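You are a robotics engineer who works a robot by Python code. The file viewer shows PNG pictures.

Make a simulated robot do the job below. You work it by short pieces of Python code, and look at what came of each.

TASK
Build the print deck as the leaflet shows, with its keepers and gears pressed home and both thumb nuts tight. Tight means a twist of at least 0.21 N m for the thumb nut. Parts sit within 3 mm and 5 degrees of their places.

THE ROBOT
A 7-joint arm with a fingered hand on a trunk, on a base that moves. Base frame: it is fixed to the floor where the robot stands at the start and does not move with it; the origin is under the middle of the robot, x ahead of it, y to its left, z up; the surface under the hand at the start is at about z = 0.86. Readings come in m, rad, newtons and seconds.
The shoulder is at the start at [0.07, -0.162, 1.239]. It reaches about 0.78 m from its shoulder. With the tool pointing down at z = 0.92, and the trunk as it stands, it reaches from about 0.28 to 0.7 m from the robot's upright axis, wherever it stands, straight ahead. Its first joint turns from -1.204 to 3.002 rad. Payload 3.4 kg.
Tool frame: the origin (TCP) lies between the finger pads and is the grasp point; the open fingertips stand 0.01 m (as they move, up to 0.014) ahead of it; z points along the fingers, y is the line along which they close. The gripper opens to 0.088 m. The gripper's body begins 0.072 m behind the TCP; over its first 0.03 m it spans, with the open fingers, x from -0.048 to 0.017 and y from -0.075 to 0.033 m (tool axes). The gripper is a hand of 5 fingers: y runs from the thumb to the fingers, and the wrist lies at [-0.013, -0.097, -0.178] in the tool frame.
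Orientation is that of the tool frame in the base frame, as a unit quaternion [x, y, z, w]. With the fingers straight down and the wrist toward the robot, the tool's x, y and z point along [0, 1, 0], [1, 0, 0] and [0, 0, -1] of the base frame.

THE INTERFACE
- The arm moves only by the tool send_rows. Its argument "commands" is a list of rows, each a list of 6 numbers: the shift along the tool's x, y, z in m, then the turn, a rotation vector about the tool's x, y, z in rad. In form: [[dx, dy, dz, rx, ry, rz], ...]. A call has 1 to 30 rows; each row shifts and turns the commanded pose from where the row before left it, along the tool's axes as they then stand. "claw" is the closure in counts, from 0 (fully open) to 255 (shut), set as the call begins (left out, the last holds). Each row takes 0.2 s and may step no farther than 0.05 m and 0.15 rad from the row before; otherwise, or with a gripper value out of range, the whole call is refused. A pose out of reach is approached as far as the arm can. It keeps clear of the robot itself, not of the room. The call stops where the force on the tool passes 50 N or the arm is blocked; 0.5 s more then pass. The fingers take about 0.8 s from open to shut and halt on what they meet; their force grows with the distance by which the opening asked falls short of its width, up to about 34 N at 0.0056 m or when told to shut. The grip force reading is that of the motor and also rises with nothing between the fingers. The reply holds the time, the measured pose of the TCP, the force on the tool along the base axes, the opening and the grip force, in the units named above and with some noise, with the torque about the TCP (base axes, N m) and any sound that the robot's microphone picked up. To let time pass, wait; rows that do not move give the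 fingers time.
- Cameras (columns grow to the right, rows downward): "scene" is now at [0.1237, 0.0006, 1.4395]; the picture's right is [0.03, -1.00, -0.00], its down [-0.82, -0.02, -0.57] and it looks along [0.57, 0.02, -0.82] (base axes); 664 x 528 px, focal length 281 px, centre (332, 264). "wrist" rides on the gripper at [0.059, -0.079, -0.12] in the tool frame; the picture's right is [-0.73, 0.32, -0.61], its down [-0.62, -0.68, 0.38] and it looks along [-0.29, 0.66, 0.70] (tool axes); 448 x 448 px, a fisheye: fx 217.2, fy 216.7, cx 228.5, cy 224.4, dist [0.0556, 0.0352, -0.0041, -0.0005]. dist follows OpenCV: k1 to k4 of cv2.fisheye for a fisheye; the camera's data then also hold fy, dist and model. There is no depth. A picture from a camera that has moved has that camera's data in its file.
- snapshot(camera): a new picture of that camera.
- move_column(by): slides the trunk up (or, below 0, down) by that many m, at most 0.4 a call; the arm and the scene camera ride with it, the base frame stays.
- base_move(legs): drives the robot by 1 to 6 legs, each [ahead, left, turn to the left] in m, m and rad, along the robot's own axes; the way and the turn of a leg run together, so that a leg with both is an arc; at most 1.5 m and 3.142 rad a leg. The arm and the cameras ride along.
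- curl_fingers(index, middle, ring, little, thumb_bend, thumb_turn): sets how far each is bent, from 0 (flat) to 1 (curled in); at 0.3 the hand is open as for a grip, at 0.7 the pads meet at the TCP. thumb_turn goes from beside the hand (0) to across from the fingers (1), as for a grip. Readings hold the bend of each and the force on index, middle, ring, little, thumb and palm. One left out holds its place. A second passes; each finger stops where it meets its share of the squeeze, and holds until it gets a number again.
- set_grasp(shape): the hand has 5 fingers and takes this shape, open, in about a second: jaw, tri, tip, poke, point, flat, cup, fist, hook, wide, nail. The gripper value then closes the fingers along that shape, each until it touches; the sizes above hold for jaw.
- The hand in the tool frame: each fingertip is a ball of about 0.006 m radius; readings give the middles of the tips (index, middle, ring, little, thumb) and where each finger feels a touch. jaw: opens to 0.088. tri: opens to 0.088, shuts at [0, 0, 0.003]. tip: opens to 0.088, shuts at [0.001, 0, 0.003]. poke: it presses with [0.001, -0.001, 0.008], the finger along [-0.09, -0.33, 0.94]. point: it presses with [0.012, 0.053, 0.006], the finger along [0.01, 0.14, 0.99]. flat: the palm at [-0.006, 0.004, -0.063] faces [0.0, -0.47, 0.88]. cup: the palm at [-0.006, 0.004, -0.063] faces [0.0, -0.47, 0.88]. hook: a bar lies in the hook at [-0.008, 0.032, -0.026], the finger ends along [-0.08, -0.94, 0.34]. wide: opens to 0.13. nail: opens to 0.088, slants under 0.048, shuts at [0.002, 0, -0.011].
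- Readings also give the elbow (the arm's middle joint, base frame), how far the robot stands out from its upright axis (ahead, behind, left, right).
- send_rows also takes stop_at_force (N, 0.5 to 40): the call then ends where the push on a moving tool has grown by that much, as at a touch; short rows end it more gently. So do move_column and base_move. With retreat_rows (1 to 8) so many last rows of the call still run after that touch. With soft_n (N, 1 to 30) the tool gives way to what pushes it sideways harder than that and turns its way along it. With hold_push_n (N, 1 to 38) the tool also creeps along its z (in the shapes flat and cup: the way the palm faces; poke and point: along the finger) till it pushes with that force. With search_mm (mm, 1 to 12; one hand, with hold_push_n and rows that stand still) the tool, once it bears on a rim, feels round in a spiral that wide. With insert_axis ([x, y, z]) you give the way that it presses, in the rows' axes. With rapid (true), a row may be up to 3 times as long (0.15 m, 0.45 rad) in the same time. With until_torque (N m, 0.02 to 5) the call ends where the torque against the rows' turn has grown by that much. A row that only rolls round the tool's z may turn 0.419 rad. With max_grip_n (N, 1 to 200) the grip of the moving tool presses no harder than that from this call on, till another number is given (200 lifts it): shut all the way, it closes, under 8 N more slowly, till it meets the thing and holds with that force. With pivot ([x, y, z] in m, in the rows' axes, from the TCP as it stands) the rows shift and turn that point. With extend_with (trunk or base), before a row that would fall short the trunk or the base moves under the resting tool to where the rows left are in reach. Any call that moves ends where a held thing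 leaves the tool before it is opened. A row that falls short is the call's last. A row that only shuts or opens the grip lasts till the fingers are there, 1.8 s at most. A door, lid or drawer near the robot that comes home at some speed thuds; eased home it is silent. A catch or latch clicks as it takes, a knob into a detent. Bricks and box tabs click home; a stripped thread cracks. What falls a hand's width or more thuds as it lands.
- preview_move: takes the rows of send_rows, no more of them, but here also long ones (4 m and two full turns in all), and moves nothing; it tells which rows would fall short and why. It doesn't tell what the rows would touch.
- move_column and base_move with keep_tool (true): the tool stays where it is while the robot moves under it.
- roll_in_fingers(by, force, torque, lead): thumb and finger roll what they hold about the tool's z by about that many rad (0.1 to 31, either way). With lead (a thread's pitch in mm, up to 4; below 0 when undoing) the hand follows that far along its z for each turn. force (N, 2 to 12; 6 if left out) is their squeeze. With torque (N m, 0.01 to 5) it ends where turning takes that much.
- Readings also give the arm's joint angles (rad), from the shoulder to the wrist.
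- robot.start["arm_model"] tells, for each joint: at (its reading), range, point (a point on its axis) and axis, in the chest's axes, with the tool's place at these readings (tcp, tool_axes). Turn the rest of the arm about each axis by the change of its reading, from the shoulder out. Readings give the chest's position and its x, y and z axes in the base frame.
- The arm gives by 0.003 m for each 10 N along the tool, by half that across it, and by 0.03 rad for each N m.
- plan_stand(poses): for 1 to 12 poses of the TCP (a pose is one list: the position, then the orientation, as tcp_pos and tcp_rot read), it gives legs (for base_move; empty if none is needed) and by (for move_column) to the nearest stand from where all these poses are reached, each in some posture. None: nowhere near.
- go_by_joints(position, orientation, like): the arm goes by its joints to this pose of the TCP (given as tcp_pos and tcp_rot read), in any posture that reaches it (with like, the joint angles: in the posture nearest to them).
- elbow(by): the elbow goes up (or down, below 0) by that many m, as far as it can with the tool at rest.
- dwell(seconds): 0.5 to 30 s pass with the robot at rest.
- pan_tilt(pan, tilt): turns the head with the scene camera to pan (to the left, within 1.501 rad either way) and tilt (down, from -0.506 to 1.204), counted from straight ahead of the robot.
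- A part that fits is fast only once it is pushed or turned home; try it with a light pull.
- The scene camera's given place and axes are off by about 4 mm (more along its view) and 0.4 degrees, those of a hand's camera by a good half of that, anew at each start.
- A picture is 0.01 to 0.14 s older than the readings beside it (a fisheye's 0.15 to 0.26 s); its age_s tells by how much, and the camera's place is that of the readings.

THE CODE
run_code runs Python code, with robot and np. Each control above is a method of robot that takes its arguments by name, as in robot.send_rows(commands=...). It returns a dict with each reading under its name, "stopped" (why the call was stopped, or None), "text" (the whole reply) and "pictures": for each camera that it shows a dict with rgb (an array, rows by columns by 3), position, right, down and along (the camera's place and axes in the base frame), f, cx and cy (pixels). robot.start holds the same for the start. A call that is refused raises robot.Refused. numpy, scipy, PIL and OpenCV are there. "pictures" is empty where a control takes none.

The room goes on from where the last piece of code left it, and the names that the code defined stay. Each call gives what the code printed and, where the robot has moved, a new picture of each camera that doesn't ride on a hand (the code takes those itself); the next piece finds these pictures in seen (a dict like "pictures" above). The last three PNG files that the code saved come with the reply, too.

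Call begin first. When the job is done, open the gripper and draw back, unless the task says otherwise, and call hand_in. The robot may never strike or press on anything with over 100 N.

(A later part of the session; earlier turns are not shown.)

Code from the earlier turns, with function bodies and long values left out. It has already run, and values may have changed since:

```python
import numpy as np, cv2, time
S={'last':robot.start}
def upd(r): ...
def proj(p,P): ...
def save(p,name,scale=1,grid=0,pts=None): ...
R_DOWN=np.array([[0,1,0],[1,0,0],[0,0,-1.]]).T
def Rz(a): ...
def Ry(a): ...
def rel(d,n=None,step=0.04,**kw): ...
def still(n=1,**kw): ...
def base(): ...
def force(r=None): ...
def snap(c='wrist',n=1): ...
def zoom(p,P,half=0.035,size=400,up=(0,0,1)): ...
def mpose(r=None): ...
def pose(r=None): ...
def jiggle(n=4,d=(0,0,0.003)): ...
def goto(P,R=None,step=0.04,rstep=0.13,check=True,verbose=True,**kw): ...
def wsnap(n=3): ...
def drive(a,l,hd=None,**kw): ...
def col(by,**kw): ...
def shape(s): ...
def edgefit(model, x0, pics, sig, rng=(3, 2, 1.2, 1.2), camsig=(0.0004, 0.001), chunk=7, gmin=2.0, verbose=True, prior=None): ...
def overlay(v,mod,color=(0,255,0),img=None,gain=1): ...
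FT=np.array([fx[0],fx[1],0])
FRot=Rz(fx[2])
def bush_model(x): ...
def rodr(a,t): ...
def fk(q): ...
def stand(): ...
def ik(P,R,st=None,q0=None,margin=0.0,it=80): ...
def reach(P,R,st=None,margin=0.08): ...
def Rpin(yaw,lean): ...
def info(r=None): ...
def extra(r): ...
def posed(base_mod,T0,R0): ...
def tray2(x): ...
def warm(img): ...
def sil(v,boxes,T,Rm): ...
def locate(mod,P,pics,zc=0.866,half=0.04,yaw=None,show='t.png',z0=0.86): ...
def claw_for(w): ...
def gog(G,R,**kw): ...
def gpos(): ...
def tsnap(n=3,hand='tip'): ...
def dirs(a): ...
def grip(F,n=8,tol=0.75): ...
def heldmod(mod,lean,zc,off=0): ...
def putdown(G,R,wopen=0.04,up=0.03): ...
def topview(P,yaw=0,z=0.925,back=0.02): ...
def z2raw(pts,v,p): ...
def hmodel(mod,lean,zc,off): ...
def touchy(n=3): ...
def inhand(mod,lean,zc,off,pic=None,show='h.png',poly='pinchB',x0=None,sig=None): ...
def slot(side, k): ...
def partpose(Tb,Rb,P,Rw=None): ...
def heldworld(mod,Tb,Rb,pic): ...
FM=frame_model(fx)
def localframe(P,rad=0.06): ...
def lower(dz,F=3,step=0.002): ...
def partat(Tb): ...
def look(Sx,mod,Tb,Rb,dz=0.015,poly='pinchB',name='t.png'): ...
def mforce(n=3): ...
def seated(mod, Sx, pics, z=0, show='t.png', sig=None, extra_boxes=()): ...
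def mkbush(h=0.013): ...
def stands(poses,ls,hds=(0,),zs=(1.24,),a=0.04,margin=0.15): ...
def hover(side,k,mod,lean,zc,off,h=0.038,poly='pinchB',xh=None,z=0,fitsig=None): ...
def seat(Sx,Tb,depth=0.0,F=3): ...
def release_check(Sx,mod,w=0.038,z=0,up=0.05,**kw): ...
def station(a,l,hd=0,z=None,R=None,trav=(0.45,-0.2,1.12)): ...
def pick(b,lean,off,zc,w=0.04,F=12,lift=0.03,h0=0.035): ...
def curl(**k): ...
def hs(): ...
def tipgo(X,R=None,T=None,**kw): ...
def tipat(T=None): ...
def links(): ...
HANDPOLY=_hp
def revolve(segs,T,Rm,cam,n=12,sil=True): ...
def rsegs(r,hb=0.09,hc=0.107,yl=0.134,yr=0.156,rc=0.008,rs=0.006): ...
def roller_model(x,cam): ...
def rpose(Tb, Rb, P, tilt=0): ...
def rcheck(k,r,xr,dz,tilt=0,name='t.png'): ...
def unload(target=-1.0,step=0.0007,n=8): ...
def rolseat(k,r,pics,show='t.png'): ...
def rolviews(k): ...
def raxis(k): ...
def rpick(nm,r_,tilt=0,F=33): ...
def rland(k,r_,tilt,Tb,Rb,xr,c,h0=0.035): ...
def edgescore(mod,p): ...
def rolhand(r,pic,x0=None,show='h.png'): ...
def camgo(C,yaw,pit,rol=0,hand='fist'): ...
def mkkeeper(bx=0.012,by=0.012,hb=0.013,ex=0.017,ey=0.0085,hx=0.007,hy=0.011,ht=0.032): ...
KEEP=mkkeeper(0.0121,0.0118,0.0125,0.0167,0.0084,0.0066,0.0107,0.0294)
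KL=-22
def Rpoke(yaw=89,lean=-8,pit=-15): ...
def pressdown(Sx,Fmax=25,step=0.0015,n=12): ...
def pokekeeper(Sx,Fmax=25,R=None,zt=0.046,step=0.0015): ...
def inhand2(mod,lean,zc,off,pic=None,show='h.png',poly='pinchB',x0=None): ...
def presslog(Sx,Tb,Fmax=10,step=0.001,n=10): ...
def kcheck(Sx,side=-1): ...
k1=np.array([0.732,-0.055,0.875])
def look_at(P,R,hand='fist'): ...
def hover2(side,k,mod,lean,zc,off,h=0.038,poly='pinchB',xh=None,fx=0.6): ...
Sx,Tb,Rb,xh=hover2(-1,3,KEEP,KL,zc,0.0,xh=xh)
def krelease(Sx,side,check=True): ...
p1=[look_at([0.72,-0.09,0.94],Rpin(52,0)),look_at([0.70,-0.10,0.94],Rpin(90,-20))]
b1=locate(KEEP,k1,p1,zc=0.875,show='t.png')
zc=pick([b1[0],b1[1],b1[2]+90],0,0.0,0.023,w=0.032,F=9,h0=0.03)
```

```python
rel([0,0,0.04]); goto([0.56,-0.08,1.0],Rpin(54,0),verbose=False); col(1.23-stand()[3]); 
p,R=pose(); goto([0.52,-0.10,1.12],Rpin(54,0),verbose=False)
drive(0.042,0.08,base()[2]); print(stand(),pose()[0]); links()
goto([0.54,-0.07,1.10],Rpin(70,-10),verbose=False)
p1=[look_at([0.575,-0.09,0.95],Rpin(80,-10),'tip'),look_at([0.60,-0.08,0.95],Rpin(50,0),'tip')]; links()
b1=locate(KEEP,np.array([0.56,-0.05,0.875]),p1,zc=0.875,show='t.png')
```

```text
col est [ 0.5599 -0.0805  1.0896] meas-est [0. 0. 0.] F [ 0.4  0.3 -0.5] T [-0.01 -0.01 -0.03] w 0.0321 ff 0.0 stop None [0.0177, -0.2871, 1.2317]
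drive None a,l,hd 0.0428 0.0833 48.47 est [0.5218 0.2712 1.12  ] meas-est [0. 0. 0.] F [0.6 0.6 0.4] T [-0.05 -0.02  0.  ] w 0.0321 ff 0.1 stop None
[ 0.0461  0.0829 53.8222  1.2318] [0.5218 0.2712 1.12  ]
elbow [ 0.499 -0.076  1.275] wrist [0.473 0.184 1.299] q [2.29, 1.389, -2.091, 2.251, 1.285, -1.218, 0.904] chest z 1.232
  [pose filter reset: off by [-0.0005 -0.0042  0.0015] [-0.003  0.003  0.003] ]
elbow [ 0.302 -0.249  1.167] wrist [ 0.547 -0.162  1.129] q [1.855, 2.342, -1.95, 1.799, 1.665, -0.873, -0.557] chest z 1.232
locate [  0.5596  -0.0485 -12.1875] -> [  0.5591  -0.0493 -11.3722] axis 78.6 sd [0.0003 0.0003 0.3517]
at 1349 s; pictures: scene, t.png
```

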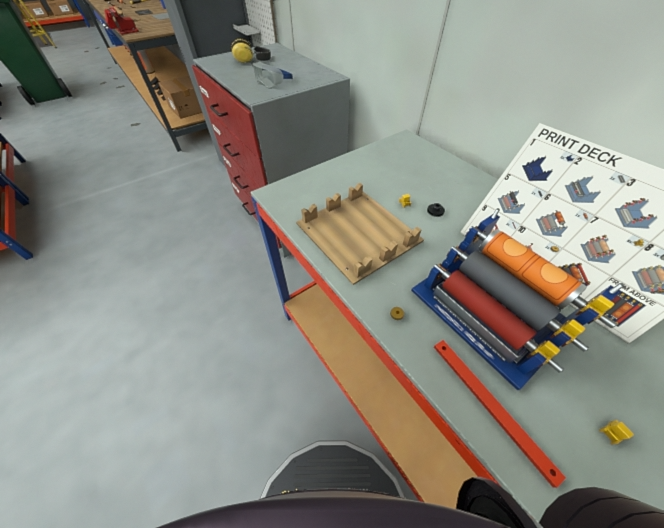

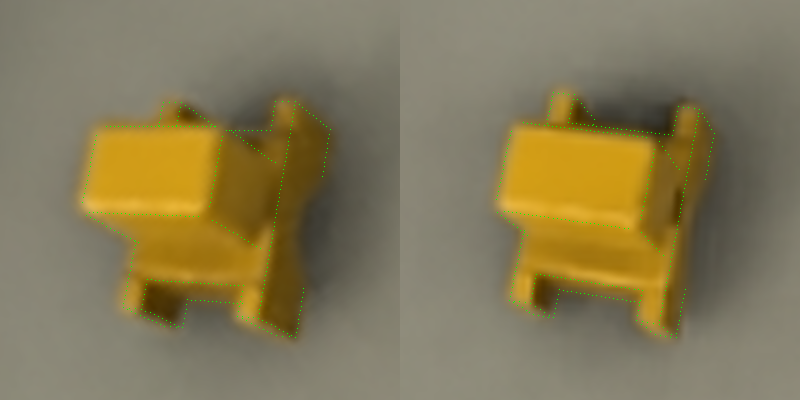

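```python
still(2,claw=claw_for(0.04))
zc=pick(b1,KL,0.0,0.0235,w=0.04,F=9,h0=0.03); print(zc)
p,R=pose(); goto([0.52,p[1],1.06],Rpin(89,KL),verbose=False)
Tb,Rb,xh=inhand2(KEEP,KL,zc,0.0)
goto([0.50,0.347,1.06],verbose=False)
Sx,Tb,Rb,xh=hover2(1,1,KEEP,KL,zc,0.0,xh=xh); links(); print(extra(still(2)))
```

```text
est [ 0.5584 -0.0479  0.8862] meas-est [ 1.  -0.6 -0.3] F [ 0.6  0.8 -0.1] T [-0.01 -0.02 -0.01] w 0.0191 ff 8.7 stop None
   tips [[0.0005, 0.0143, 0.0029], [-0.0069, -0.0032, -0.0475], [-0.0004, -0.0161, 0.0016]]
   ff [8.1, 0.0, 0.0, 0.0, 8.1, 0.1] touch [[0.0012, 0.0094, 0.0035], None, None, None, [0.0, -0.0115, 0.0021]] mean force: [0.05, 0.24, 0.12]

est [ 0.5583 -0.0479  0.916 ] meas-est [-0.4 -0.  -0.8] F [-0.2  0.9  0.2] T [-0.01 -0.01  0.  ] w 0.0182 ff 9.2 stop None
   tips [[-0.0001, 0.014, 0.0034], [-0.0071, -0.002, -0.049], [-0.0004, -0.0161, 0.0016]]
   ff [7.9, 0.0, 0.0, 0.0, 7.9, 0.0] touch [[-0.0004, 0.0096, 0.0026], None, None, None, [0.0005, -0.0126, 0.0018]] mean force: [0.03, -0.14, -0.15]
0.023459858738509642
inhand2 d(mm) [ 0.18 -0.67  2.04] rot(deg) [0.9 3.1 0.4] touch y -1.15 score 1194.4
  [pose filter reset: off by [-0.0028  0.0017 -0.0027] [-0.001  0.001  0.   ] ]
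inhand d(mm) [ 2.28 -0.95  0.76] rot(deg) [ 0.8  6.9 -0.9] touch y -1.05 sd [ 0.4  0.2  0.4 13.3 14.3 13. ]
frame shift [ 0.14 -0.14 -0.29] [0.53 0.36 0.57]
correction [-2.65  0.33  0.12]
elbow [ 0.519 -0.     1.179] wrist [0.467 0.254 1.137] q [1.208, 1.155, -1.477, 2.084, 0.62, -1.002, 0.391] chest z 1.23
mean force: [0.42, -0.21, -0.07]
at 1372 s; pictures: scene, h.png, t.png
```

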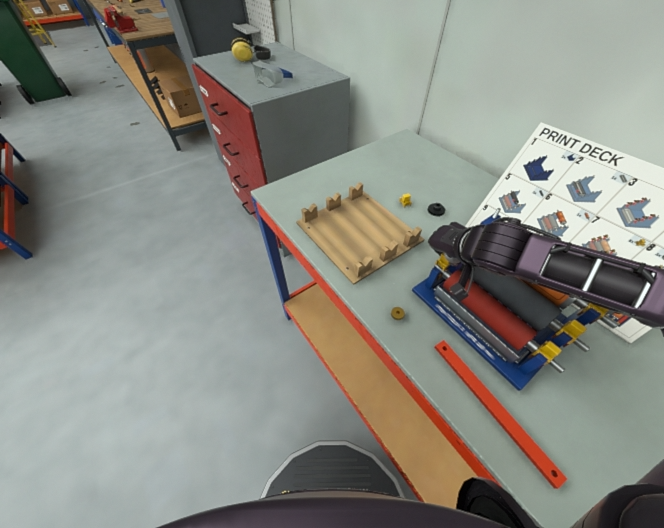

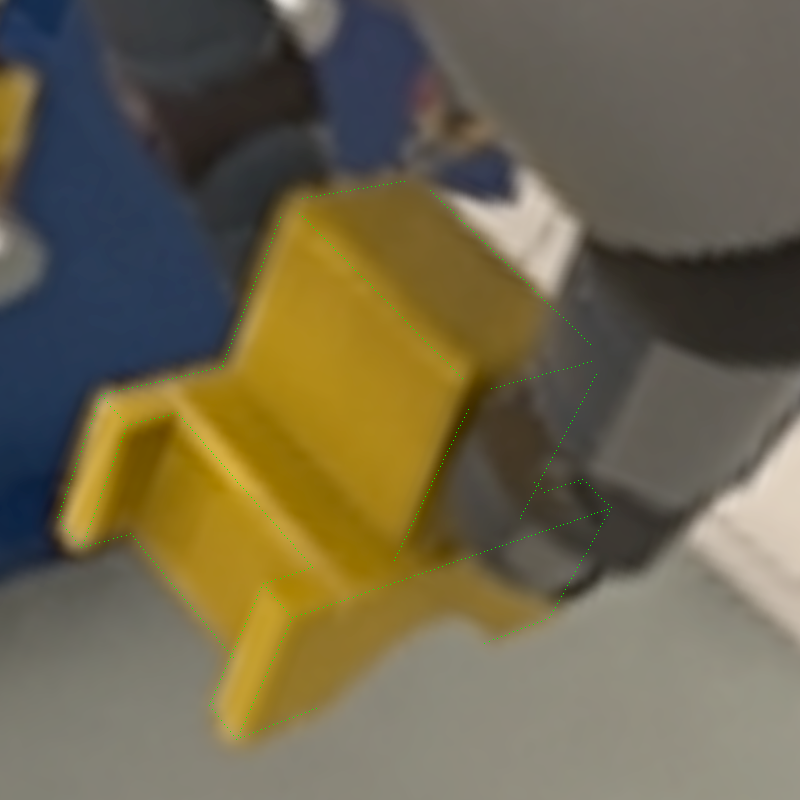

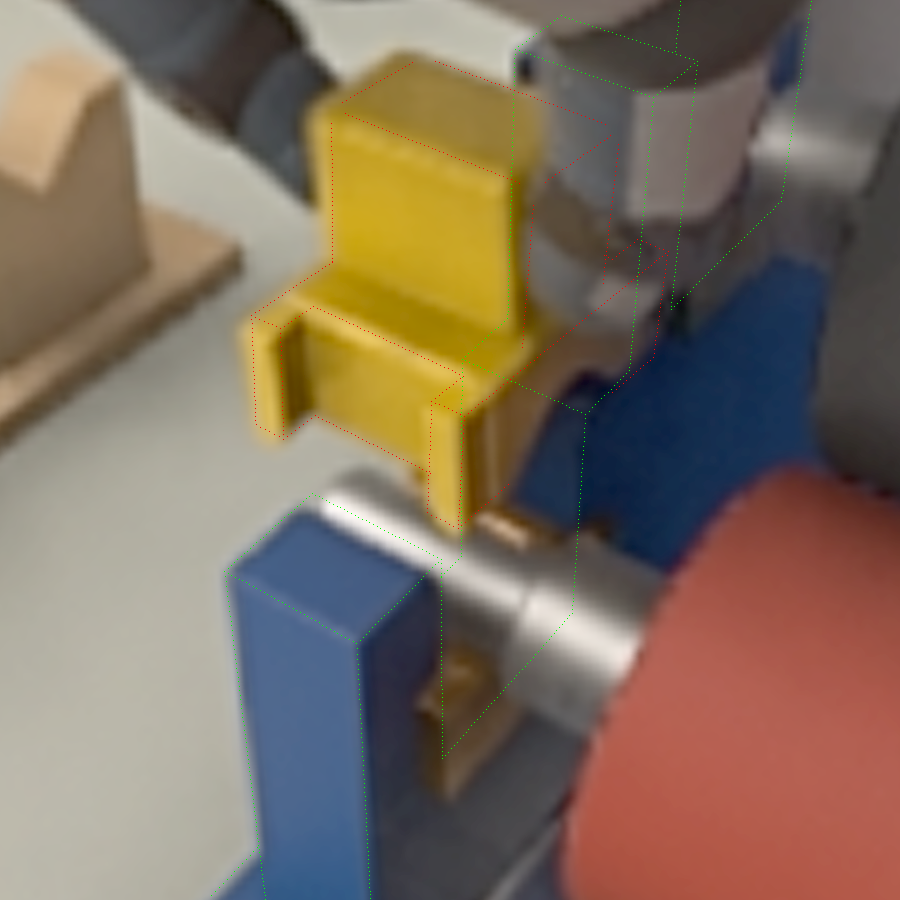

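```python
def refit(Sx,zc,xh,h=0.038,lean=None):
    lean=KL if lean is None else lean
    a=tsnap(4); Tb,Rb,xh=inhand2(KEEP,lean,zc,0.0,pic=a,show=None,x0=xh*[0.5,1,0.5,0,0.5,0])
    x=xh.copy(); x[3]*=0.5; x[5]*=0.7; Tb,Rb=hmodel(KEEP,lean,zc,0.0)(x)[2:]
    v=zoom(a,Sx+[0,0,0.035],0.04,900); img=overlay(v,FM,gain=1.6); img=overlay(v,heldworld(KEEP,Tb,Rb,a),(255,0,0),img); save(img,'t.png')
    P,R=partpose(Tb,Rb,Sx+[0,0,h]); print('correction',((P-pose()[0])*1000).round(2)); goto(P,R,verbose=False)
    return Tb,Rb,xh
Tb,Rb,xh=refit(Sx,zc,xh)
```

```text
inhand2 d(mm) [ 0.34 -0.44  1.35] rot(deg) [ 1.4 -0.2 -0.8] touch y -0.73 score 1199.42
correction [ 2.1  -0.36 -0.18]
at 1373 s; pictures: scene, t.png
```

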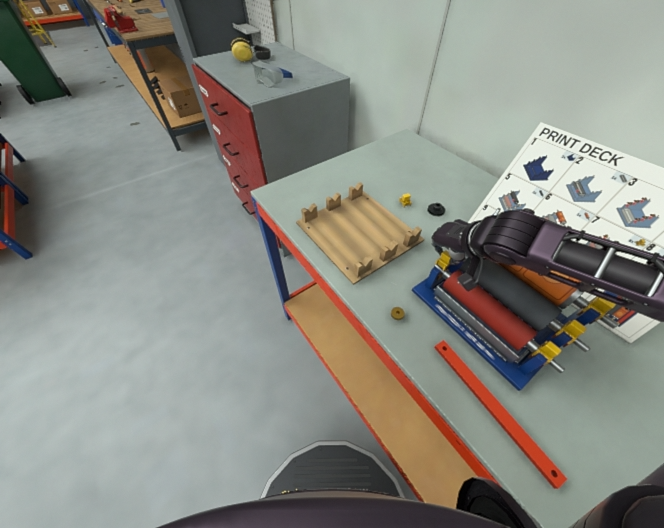

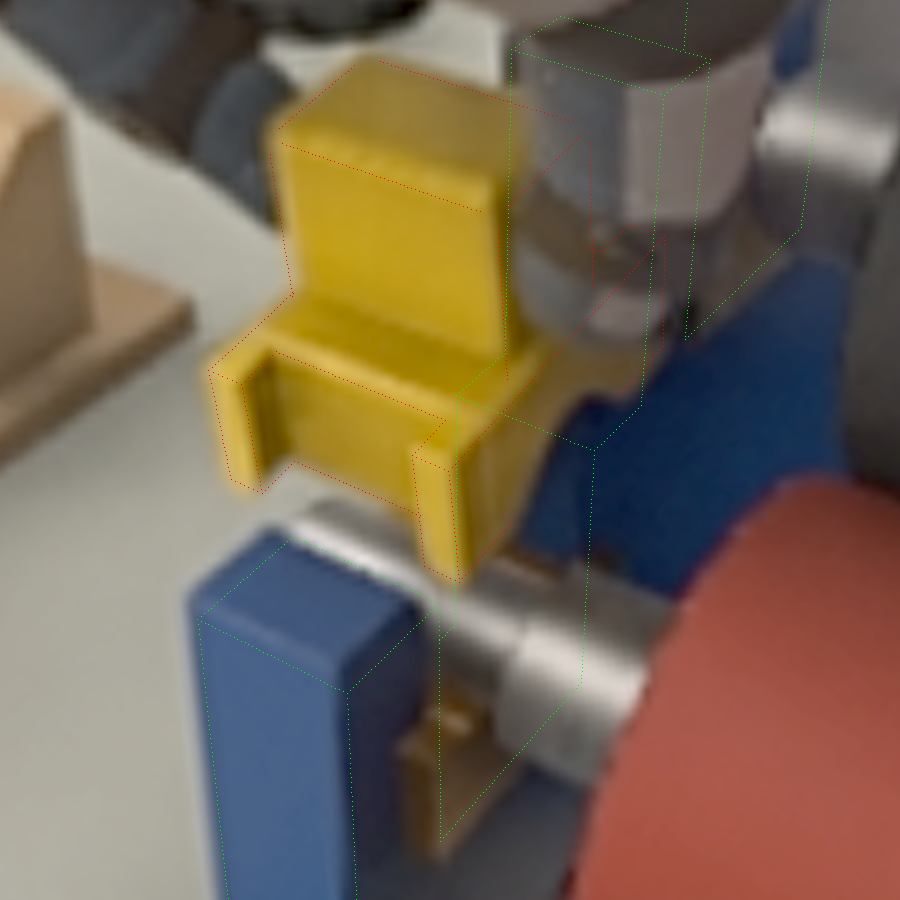

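```python
def align(side,k,Tb,Rb,h=0.038,mod=None):
    mod=mod or KEEP; Sx=slot(side,k); jiggle(4); a=tsnap(4)
    a['hand']=[HANDPOLY['pinchB'],cv2.convexHull(proj(a,np.concatenate([np.array(e) for e in mod[0]])@(a['tcp'][1]@Rb).T+a['tcp'][0]+a['tcp'][1]@Tb).astype(np.float32))[:,0]]
    xf,_,sd=edgefit(localframe(Sx+[0,0,0.015],0.06),np.zeros(3),[a],[0.0009]*3,rng=(3,2,1.2,1.2),camsig=None,verbose=False)
    print('frame shift',(xf*1000).round(2),(sd*1000).round(2))
    v=zoom(a,Sx+[0,0,0.03],0.045,900)
    img=overlay(v,(FM[0],FM[1],FT+xf,FRot),gain=1.6); img=overlay(v,heldworld(mod,Tb,Rb,a),(255,0,0),img); save(img,'t.png')
    Sx=Sx+xf; P,R=partpose(Tb,Rb,Sx+[0,0,h]); print('correction',((P-pose()[0])*1000).round(2)); goto(P,R,verbose=False); return Sx
Sx=align(1,1,Tb,Rb)
```

```text
frame shift [0.55 0.48 0.53] [0.57 0.42 0.67]
correction [0.23 0.56 0.62]
at 1376 s; pictures: scene, t.png
```

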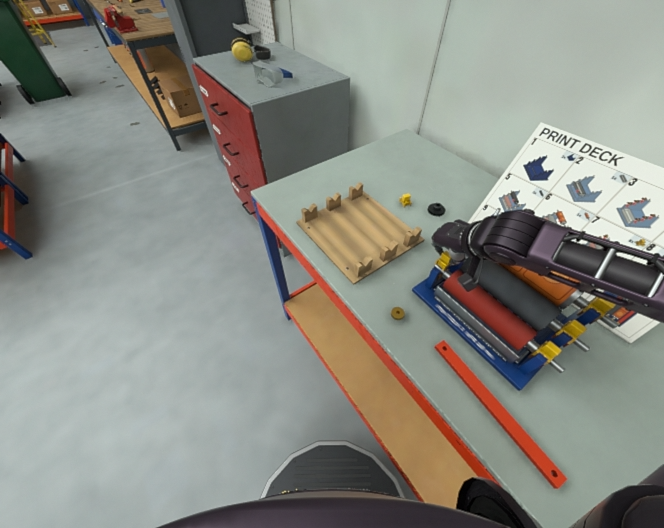

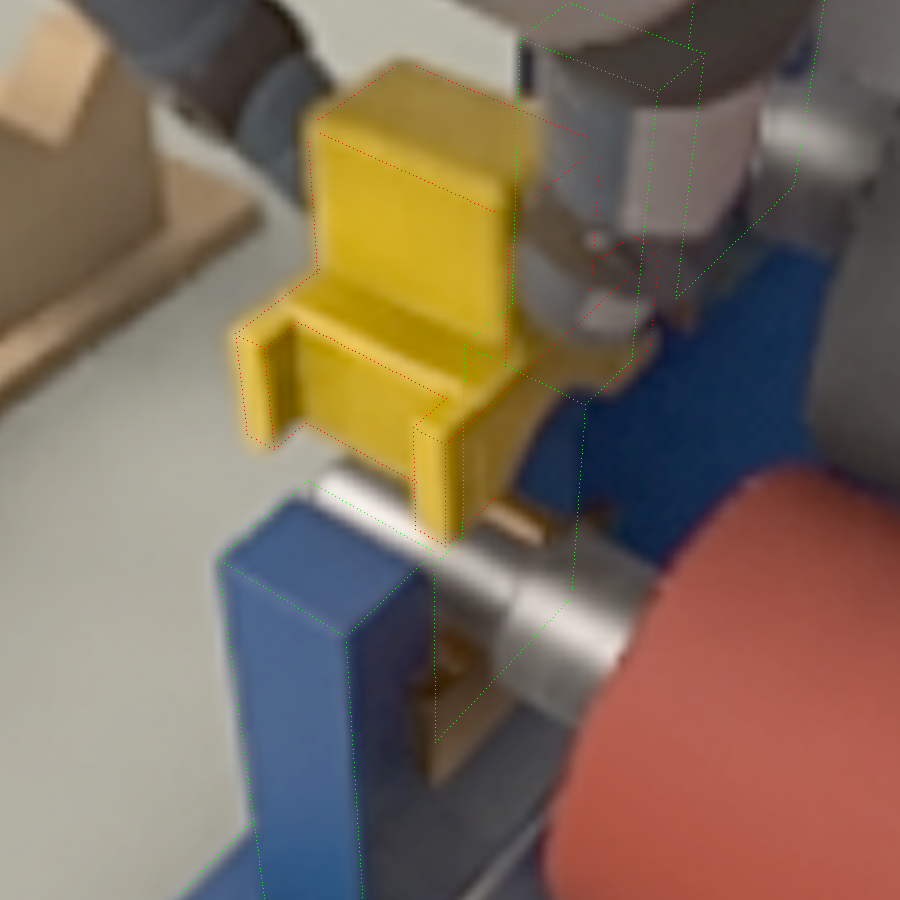

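```python
e=seat(Sx,Tb,depth=0.015,F=3); print(S['last'].get('heard'),mforce().round(1))
a=look(Sx,KEEP,Tb,Rb,dz=0.025)
```

```text
est [0.5449 0.3483 0.951 ] meas-est [ 0.  -0.5  0. ] F [1.4 1.4 1. ] T [ 0.02 -0.01 -0.01] w 0.0183 ff 9.3 stop stopped in row 13: the force on the tool changed by as much as was asked; the commanded pose now lies on the row's line, as far along as the tool got
   tips [[0.0004, 0.0142, 0.0023], [-0.0071, -0.002, -0.049], [-0.0004, -0.0149, 0.0018]]
   ff [9.4, 0.1, 0.1, 0.0, 8.4, 0.0] touch [[0.0, 0.0107, 0.0028], None, None, None, [-0.0005, -0.0116, 0.0024]] heard: snap | stopped in row 13: the force on the tool chang
part - seat [ 0.  -0.  15.8]
snap [1.6 0.8 2.5]
at 1380 s; pictures: scene, t.png
```

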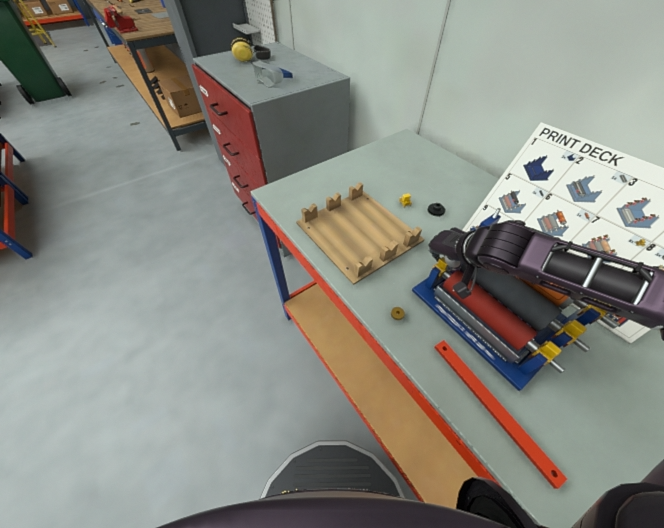

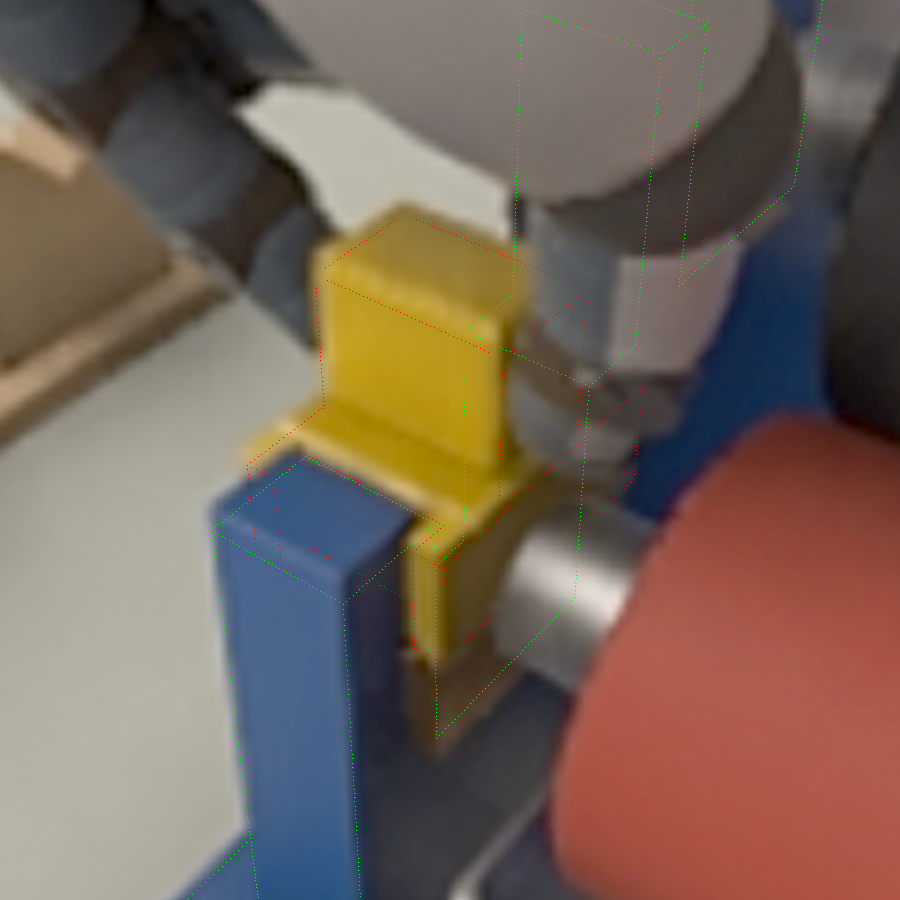

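```python
def pulltest(Sx,Tb):
    for i in range(6):
        r=rel([0,0,0.001],meas=False); f=mforce(); pm,Rm=mpose(S['last']); print('pull: meas z',round((pm+Rm@Tb-Sx)[2]*1000,1),f.round(1),r.get('heard'))
        if f[2]<-2.5: break
    rel([0,0,-0.001*(i+1)],n=3,meas=False); print(mforce().round(1)); return f[2]<-2.5
def kfinish(Sx,Tb,side):
    f=mforce(); rel([0.0005*f[0],0.0005*f[1],0],meas=False)
    presslog(Sx,Tb,6,step=0.0013); ok=pulltest(Sx,Tb); print('fast',ok)
    krelease(Sx,side,check=False)
    r=rel([0,0,0.015]); r=shape('poke'); still(4)
    pokekeeper(Sx,20,zt=0.047,step=0.003)
    return kcheck(Sx,side)
x=kfinish(Sx,Tb,1)
```

```text
meas z 15.6 F [0.9 0.1 3.6] None None
meas z 15.3 F [ 0.7 -0.8  5.1] None None
meas z 15.5 F [ 0.6 -1.7  7.2] None None
unloaded [ 0.2 -1.   2. ]
pull: meas z 16.4 [ 0.1 -1.3 -0.7] None
pull: meas z 15.8 [-0.7 -1.2 -2.6] None
[-1.3 -1.4 -0.2]
fast True
est [0.5456 0.3483 0.9508] meas-est [ 0.3 -0.6 -0.4] F [0.2 0.4 0.3] T [ 0.04  0.   -0.01] w 0.0268 ff 0.1 stop None
   tips [[-0.0004, 0.0198, 0.0037], [-0.0058, -0.0033, -0.0395], [0.0007, -0.0195, 0.0025]]
   ff [0.0, 0.0, 0.0, 0.0, 0.0, 0.0] touch None mean force: [-0.32, -0.05, 0.16]
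None [-0.4  0.3  0.1]
touch [ 0.   0.  53.8] [[0.004, 0.001, 0.0078], None, None, None, None] None
  meas tip z 54.1 F [-0.3 -1.4  6. ] [6.0, 0.0, 0.0, 0.0, 0.0, 0.0] [0.0022, -0.0003, 0.0034] None None
  meas tip z 54.6 F [ 1. -2. 11.] [11.3, 0.0, 0.0, 0.1, 0.0, 0.0] [0.0024, 0.0007, 0.003] None None
  meas tip z 53.5 F [ 0.9 -1.6 14.7] [13.9, 0.0, 0.1, 0.0, 0.0, 0.1] [0.0021, 0.0003, 0.0019] None None
  meas tip z 54.5 F [ 1.7 -2.2 20.6] [20.4, 0.0, 0.1, 0.0, 0.0, 0.0] [0.0026, 0.0008, 0.0023] None None
None
 frame shift [0.6 0.6 0.7]
 frame shift [-0.1  0.7  0.5]
seated d(mm) [-0.1 -0.5 -0.4] rot [-0.9 -0.1 -0.4]
at 1414 s; pictures: scene, t.png
```

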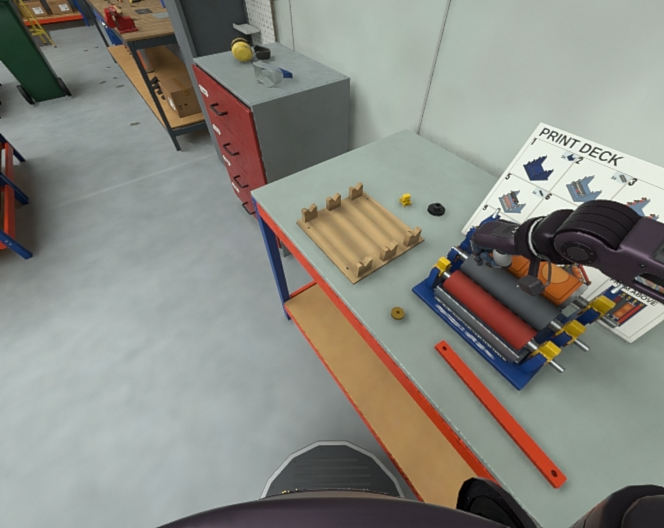

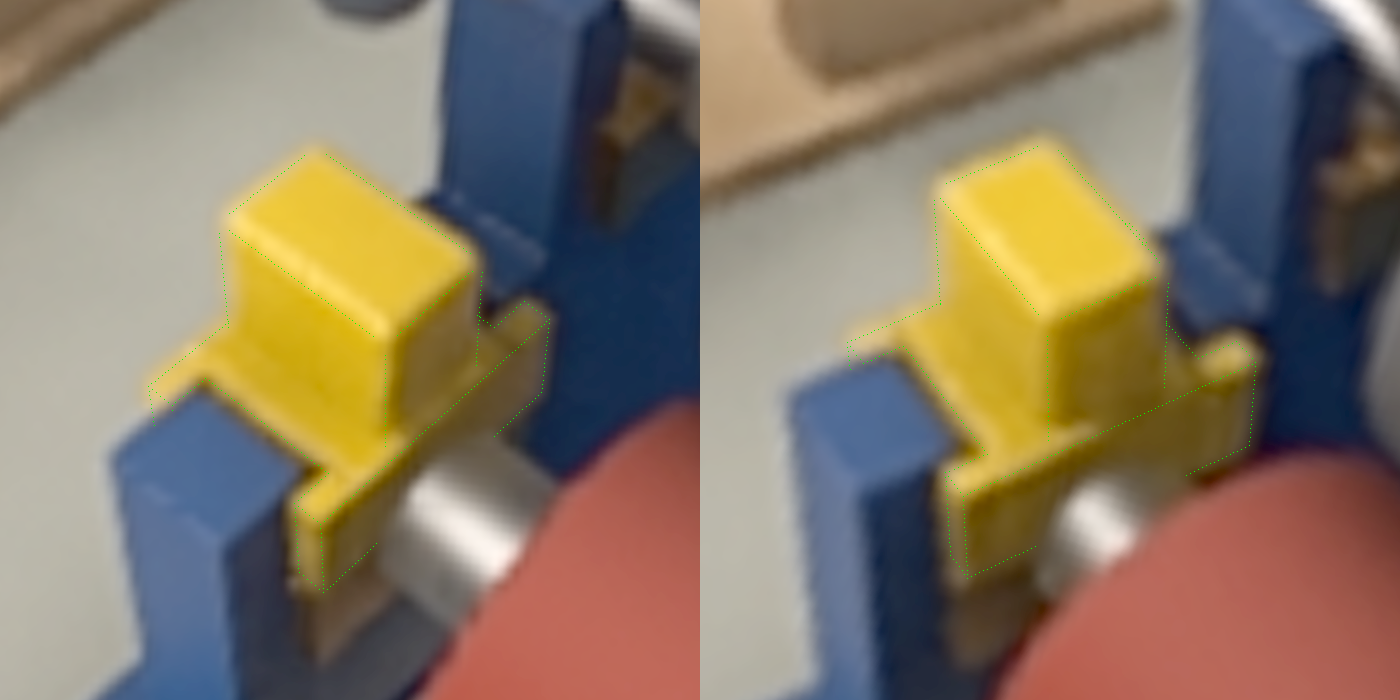

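```python
p,R=pose(); goto([p[0],p[1],1.12],verbose=False); goto([0.52,0.28,1.13],Rpin(54,0),verbose=False); shape('fist')
drive(0.05,0.58,base()[2]); print(stand(),pose()[0]); links()
goto([0.62,0.62,1.08],Rpin(30,0),verbose=False)
col(1.14-stand()[3],keep_tool=True); links()
p5=[look_at([0.74,0.59,0.96],Rpin(30,0))]; links()
save(p5[0]['rgb'],'raw.png',2)
```

```text
drive None a,l,hd 0.0459 0.5766 48.93 est [0.5219 0.7743 1.1309] meas-est [0. 0. 0.] F [-0.2 -0.2 -0.1] T [-0.04 -0.01 -0.02] w 0.0001 ff 0.1 stop None
[ 0.0484  0.5773 54.2806  1.2343] [0.5219 0.7743 1.1309]
elbow [0.514 0.444 1.235] wrist [0.473 0.693 1.309] q [1.44, 1.347, -1.122, 2.229, 1.251, -1.422, 0.866] chest z 1.234
col est [0.6204 0.6193 1.0796] meas-est [0. 0. 0.] F [1.3 0.3 0.3] T [-0.02  0.03  0.01] w 0.0001 ff 0.1 stop None [0.1011, 0.5702, 1.1397]
elbow [0.45  0.335 1.17 ] wrist [0.54  0.565 1.259] q [1.255, 1.766, -0.859, 2.065, 1.381, -1.414, 0.742] chest z 1.14
elbow [0.471 0.358 1.155] wrist [0.662 0.537 1.139] q [1.056, 1.677, -1.124, 1.581, 1.367, -0.902, 0.428] chest z 1.14
at 1428 s; pictures: scene, raw.png
```

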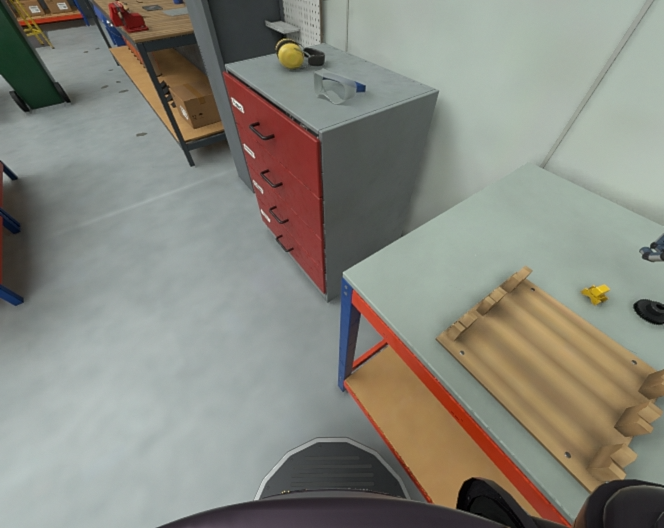

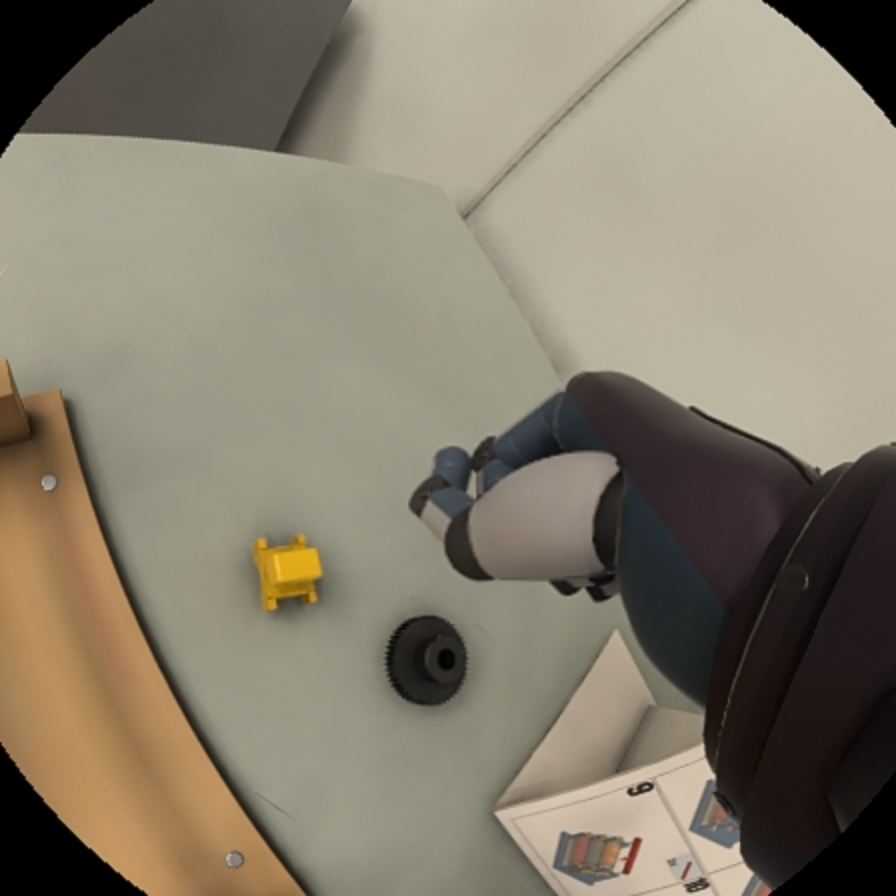

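```python
k5=np.array([0.70,0.605,0.875])
p5.append(look_at([0.74,0.64,0.95],Rpin(0,-10))); links()
b5=locate(KEEP,k5,p5,zc=0.875,show='t5.png')
p6=[look_at([0.88,0.60,0.97],Rz(-10)@Ry(-25)@R_DOWN)]; links()
save(p6[0]['rgb'],'raw.png',2)
```

```text
elbow [0.511 0.435 1.145] wrist [0.641 0.663 1.129] q [1.332, 1.379, -1.393, 1.595, 0.864, -1.401, 1.166] chest z 1.16
locate [ 0.716   0.6073 73.153 ] -> [ 0.7158  0.6073 72.507 ] axis -17.5 sd [0.0003 0.0003 0.3627]
elbow [0.517 0.456 1.129] wrist [0.716 0.623 1.092] q [1.232, 1.3, -1.36, 1.168, 0.459, -0.983, 1.398] chest z 1.16
at 1434 s; pictures: scene, t5.png, raw.png
```

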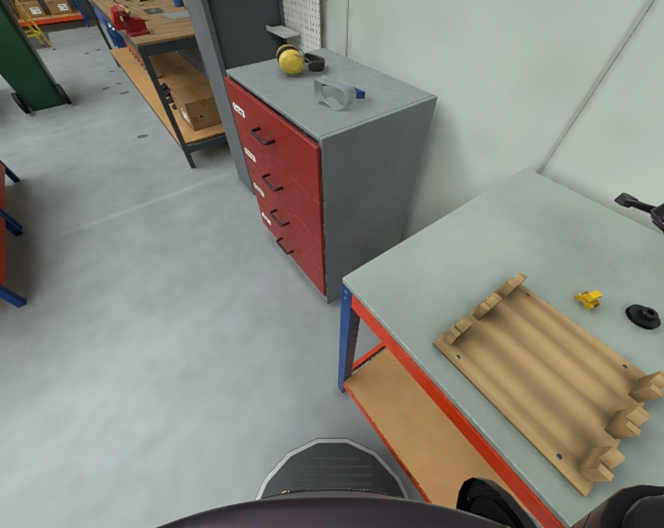

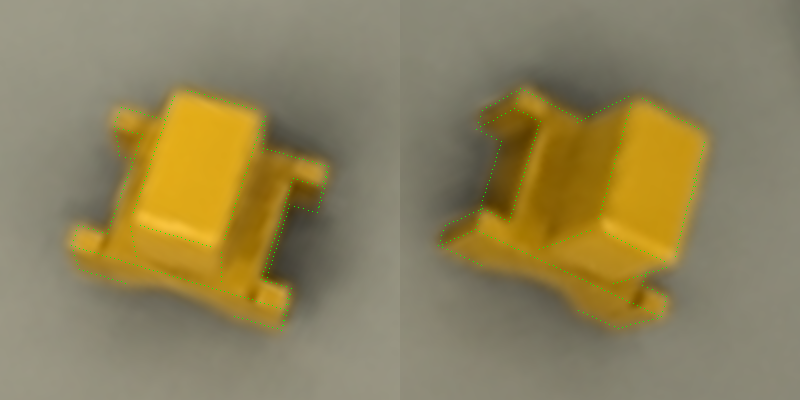

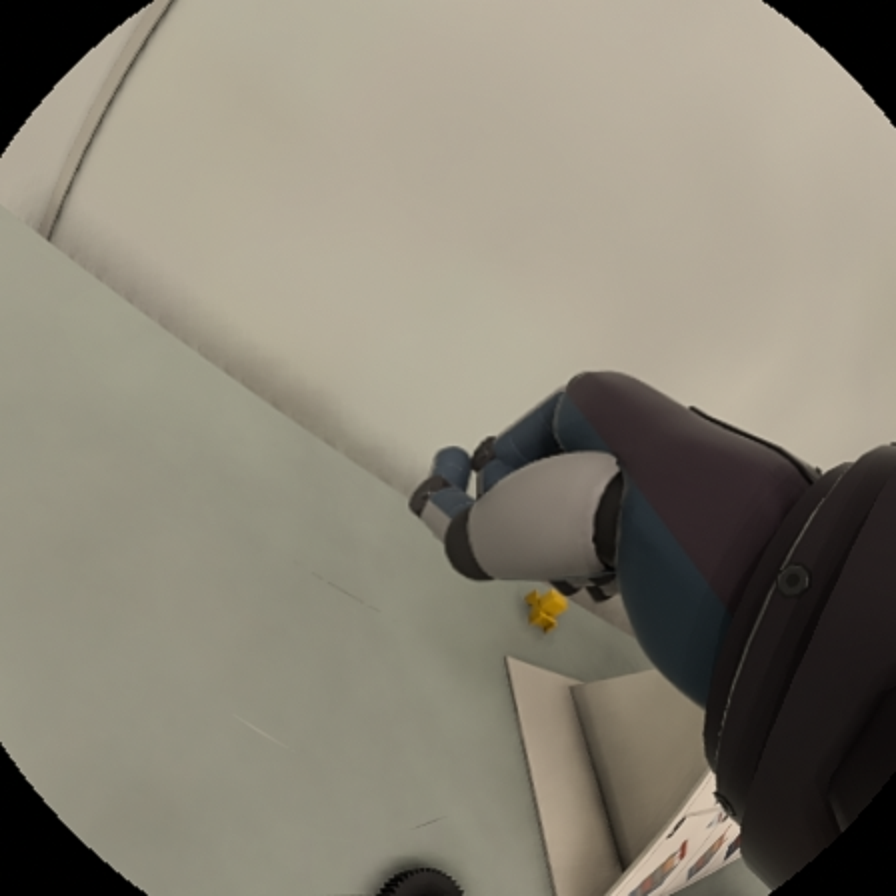

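```python
k6=np.array([1.005,0.375,0.875])
try:
    p6.append(look_at([0.93,0.58,0.96],Rz(-22)@Ry(-28)@R_DOWN)); links()
except Exception as e: print(e)
b6=locate(KEEP,k6,p6,zc=0.875,show='t6.png')
save(p6[-1]['rgb'],'raw.png',2)
save(zoom(p6[-1],[0.92,0.42,0.95],0.2,900),'t.png')
```

```text
elbow [0.527 0.535 1.108] wrist [0.767 0.636 1.074] q [1.302, 1.037, -1.363, 0.611, 0.396, -0.899, 1.379] chest z 1.15
locate [  1.0059   0.3707 173.9897] -> [  1.0085   0.3678 176.7554] axis 86.8 sd [0.0008 0.0012 2.2172]
at 1437 s; pictures: scene, t6.png, raw.png, t.png
```

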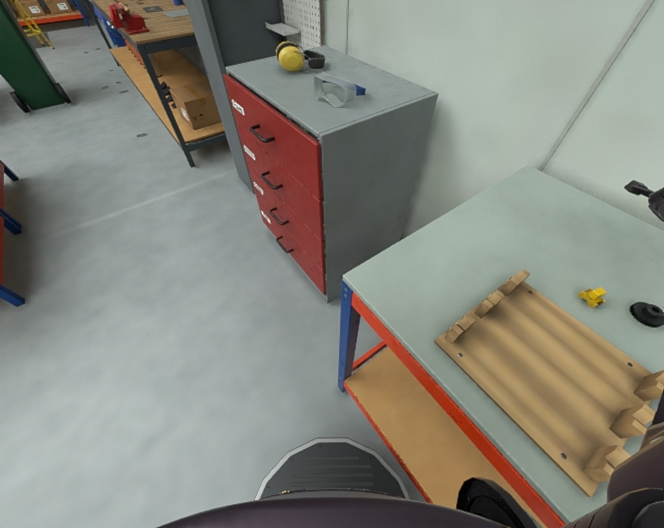

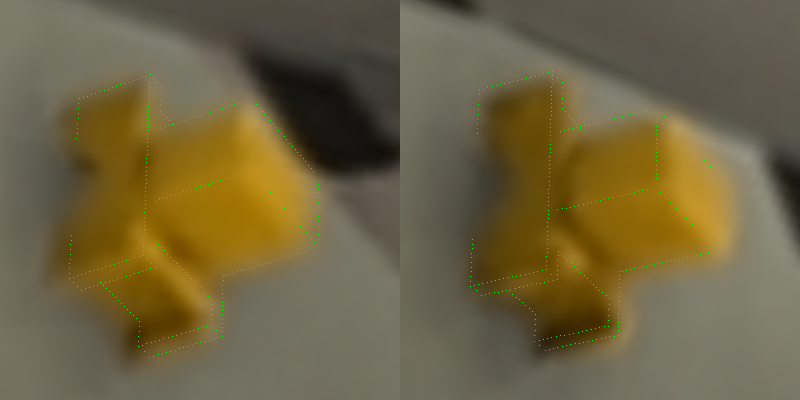

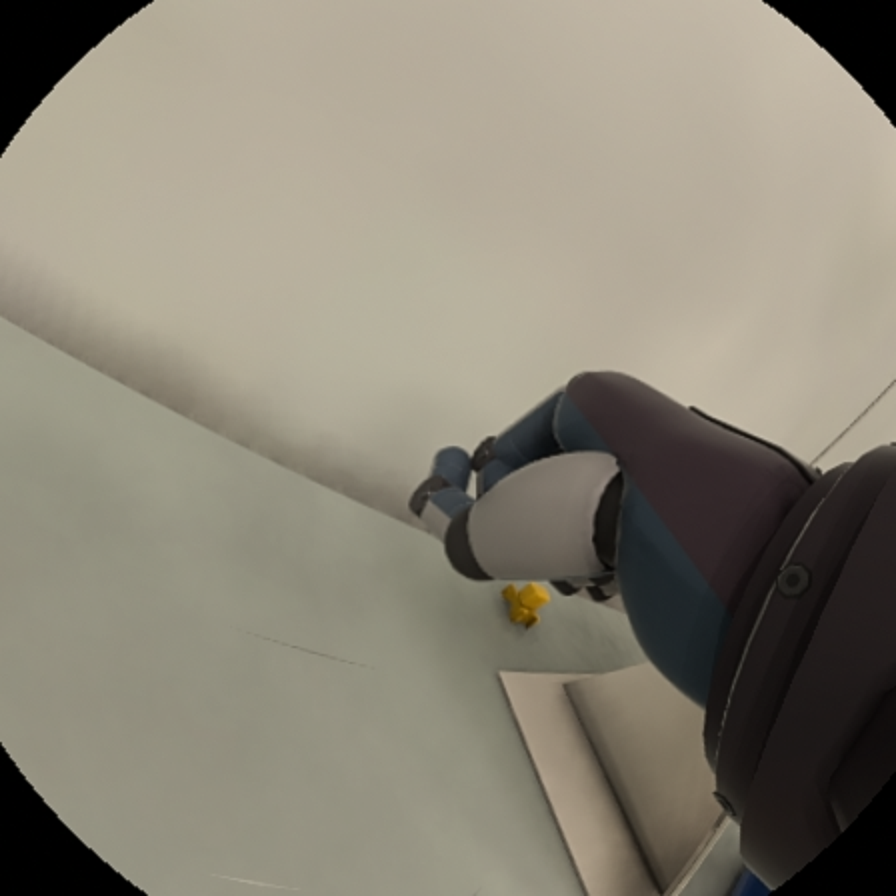

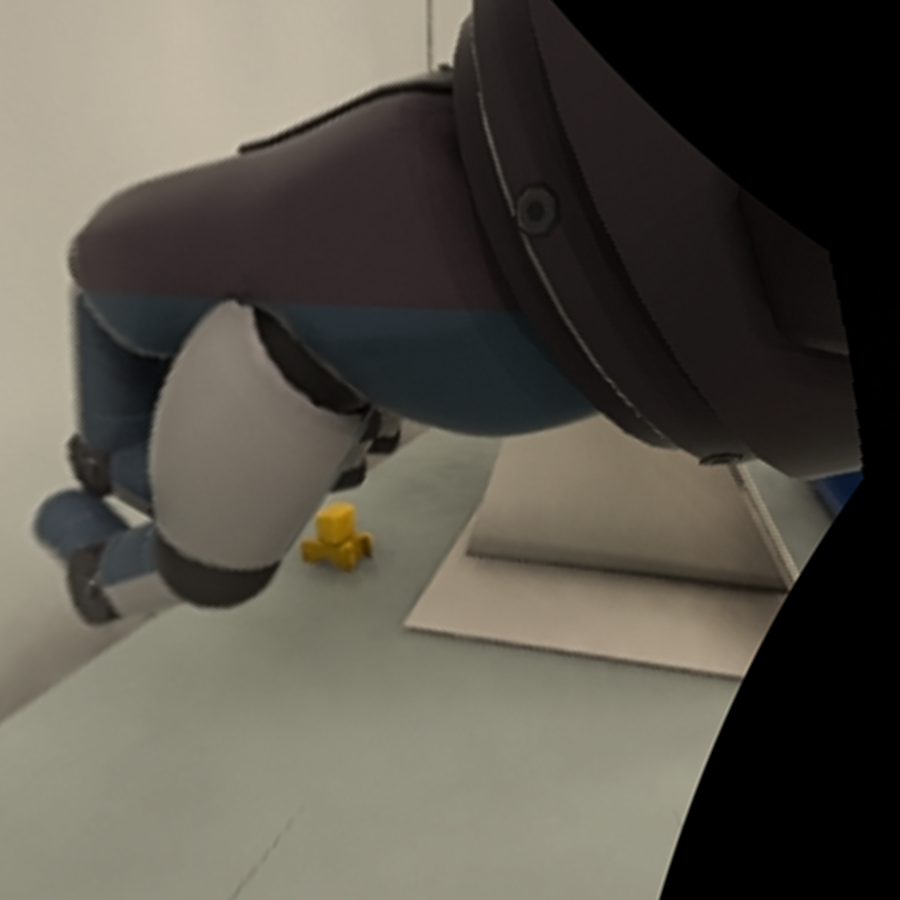

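```python
goto([0.78,0.60,1.0],Rz(-10)@Ry(-20)@R_DOWN,verbose=False)
shape('flat'); curl(index=0.14,middle=0.14,ring=0.14,little=0.14); r=still(10); print(r['fingertips'],r['bend'])
MT=np.array(r['fingertips'][1]); WR=np.array([-0.013,-0.097,-0.178])
X=np.array([1.007,0.370,0.897])
for yaw in (-30,-34,-38):
  for pit in (-20,-25,-30):
    R=Rz(yaw)@Ry(pit)@R_DOWN; P=X-R@MT; w=P+R@WR
    low=[(P+R@np.array(t))[2].round(3) for t in r['fingertips']]
    print(yaw,pit,'wrist',w.round(3),'tips z',low,end=' | ')
    print([ (l,round(reach(P,R,[0.07,l,60,1.06],0.08)[1]*1000)) for l in (0.5,0.55,0.6,0.65,0.7)])
```

```text
{'index': 0.14, 'middle': 0.14, 'ring': 0.14, 'little': 0.14} [0.16, 0.14, 0.14, 0.13, 0.33, 0.06] [[0.0072, 0.0669, -0.0071], [-0.0089, 0.0737, -0.003], [-0.0262, 0.0685, -0.0075], [-0.0427, 0.0566, -0.0227], [0.0336, 0.0468, -0.0381]]
[[0.0067, 0.0656, -0.0064], [-0.0089, 0.0737, -0.003], [-0.0262, 0.0685, -0.0075], [-0.0427, 0.0566, -0.0227], [0.0336, 0.0468, -0.0381]] [0.15, 0.14, 0.14, 0.13, 0.33, 0.06]
-30 -20 wrist [0.814 0.477 1.003] tips z [np.float64(0.897), np.float64(0.897), np.float64(0.899), np.float64(0.91), np.float64(0.921)] | [(0.5, 1), (0.55, 3), (0.6, 9), (0.65, 23), (0.7, 34)]
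-30 -25 wrist [0.807 0.481 0.983] tips z [np.float64(0.897), np.float64(0.897), np.float64(0.899), np.float64(0.908), np.float64(0.917)] | [(0.5, 0), (0.55, 0), (0.6, 4), (0.65, 14), (0.7, 30)]
-30 -30 wrist [0.801 0.484 0.963] tips z [np.float64(0.896), np.float64(0.897), np.float64(0.898), np.float64(0.906), np.float64(0.914)] | [(0.5, 0), (0.55, 0), (0.6, 1), (0.65, 11), (0.7, 25)]
-34 -20 wrist [0.822 0.49  1.003] tips z [np.float64(0.897), np.float64(0.897), np.float64(0.899), np.float64(0.91), np.float64(0.921)] | [(0.5, 12), (0.55, 15), (0.6, 25), (0.65, 29), (0.7, 37)]
-34 -25 wrist [0.815 0.494 0.983] tips z [np.float64(0.897), np.float64(0.897), np.float64(0.899), np.float64(0.908), np.float64(0.917)] | [(0.5, 4), (0.55, 5), (0.6, 12), (0.65, 23), (0.7, 35)]
-34 -30 wrist [0.81  0.498 0.963] tips z [np.float64(0.896), np.float64(0.897), np.float64(0.898), np.float64(0.906), np.float64(0.914)] | [(0.5, 2), (0.55, 2), (0.6, 7), (0.65, 21), (0.7, 31)]
-38 -20 wrist [0.831 0.502 1.003] tips z [np.float64(0.897), np.float64(0.897), np.float64(0.899), np.float64(0.91), np.float64(0.921)] | [(0.5, 22), (0.55, 24), (0.6, 32), (0.65, 36), (0.7, 42)]
-38 -25 wrist [0.824 0.508 0.983] tips z [np.float64(0.897), np.float64(0.897), np.float64(0.899), np.float64(0.908), np.float64(0.917)] | [(0.5, 15), (0.55, 16), (0.6, 29), (0.65, 35), (0.7, 39)]
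-38 -30 wrist [0.819 0.512 0.963] tips z [np.float64(0.896), np.float64(0.897), np.float64(0.898), np.float64(0.906), np.float64(0.914)] | [(0.5, 13), (0.55, 12), (0.6, 17), (0.65, 28), (0.7, 37)]
at 1444 s; pictures: scene
```

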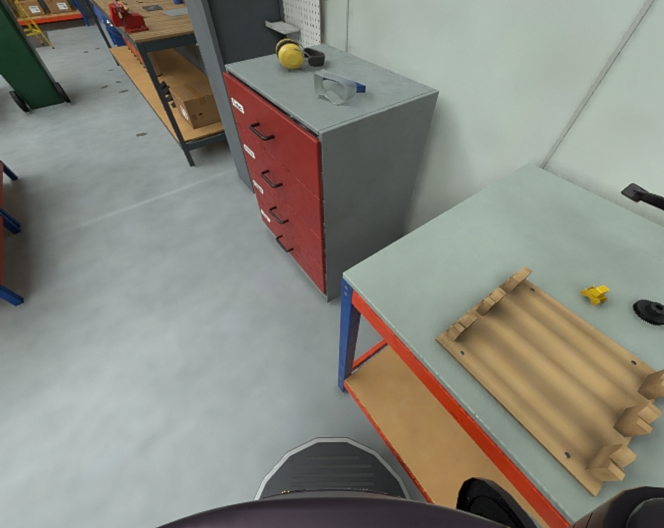

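```python
r=robot.pan_tilt(pan=-0.9,tilt=0.8); upd(r)
s=snap('scene'); save(cv2.resize(s['rgb'],None,fx=2,fy=2,interpolation=cv2.INTER_CUBIC),'s.png')
a=wsnap(3); save(a['rgb'],'raw.png',2)
```

```text
at 1445 s; pictures: scene, s.png, raw.png
```

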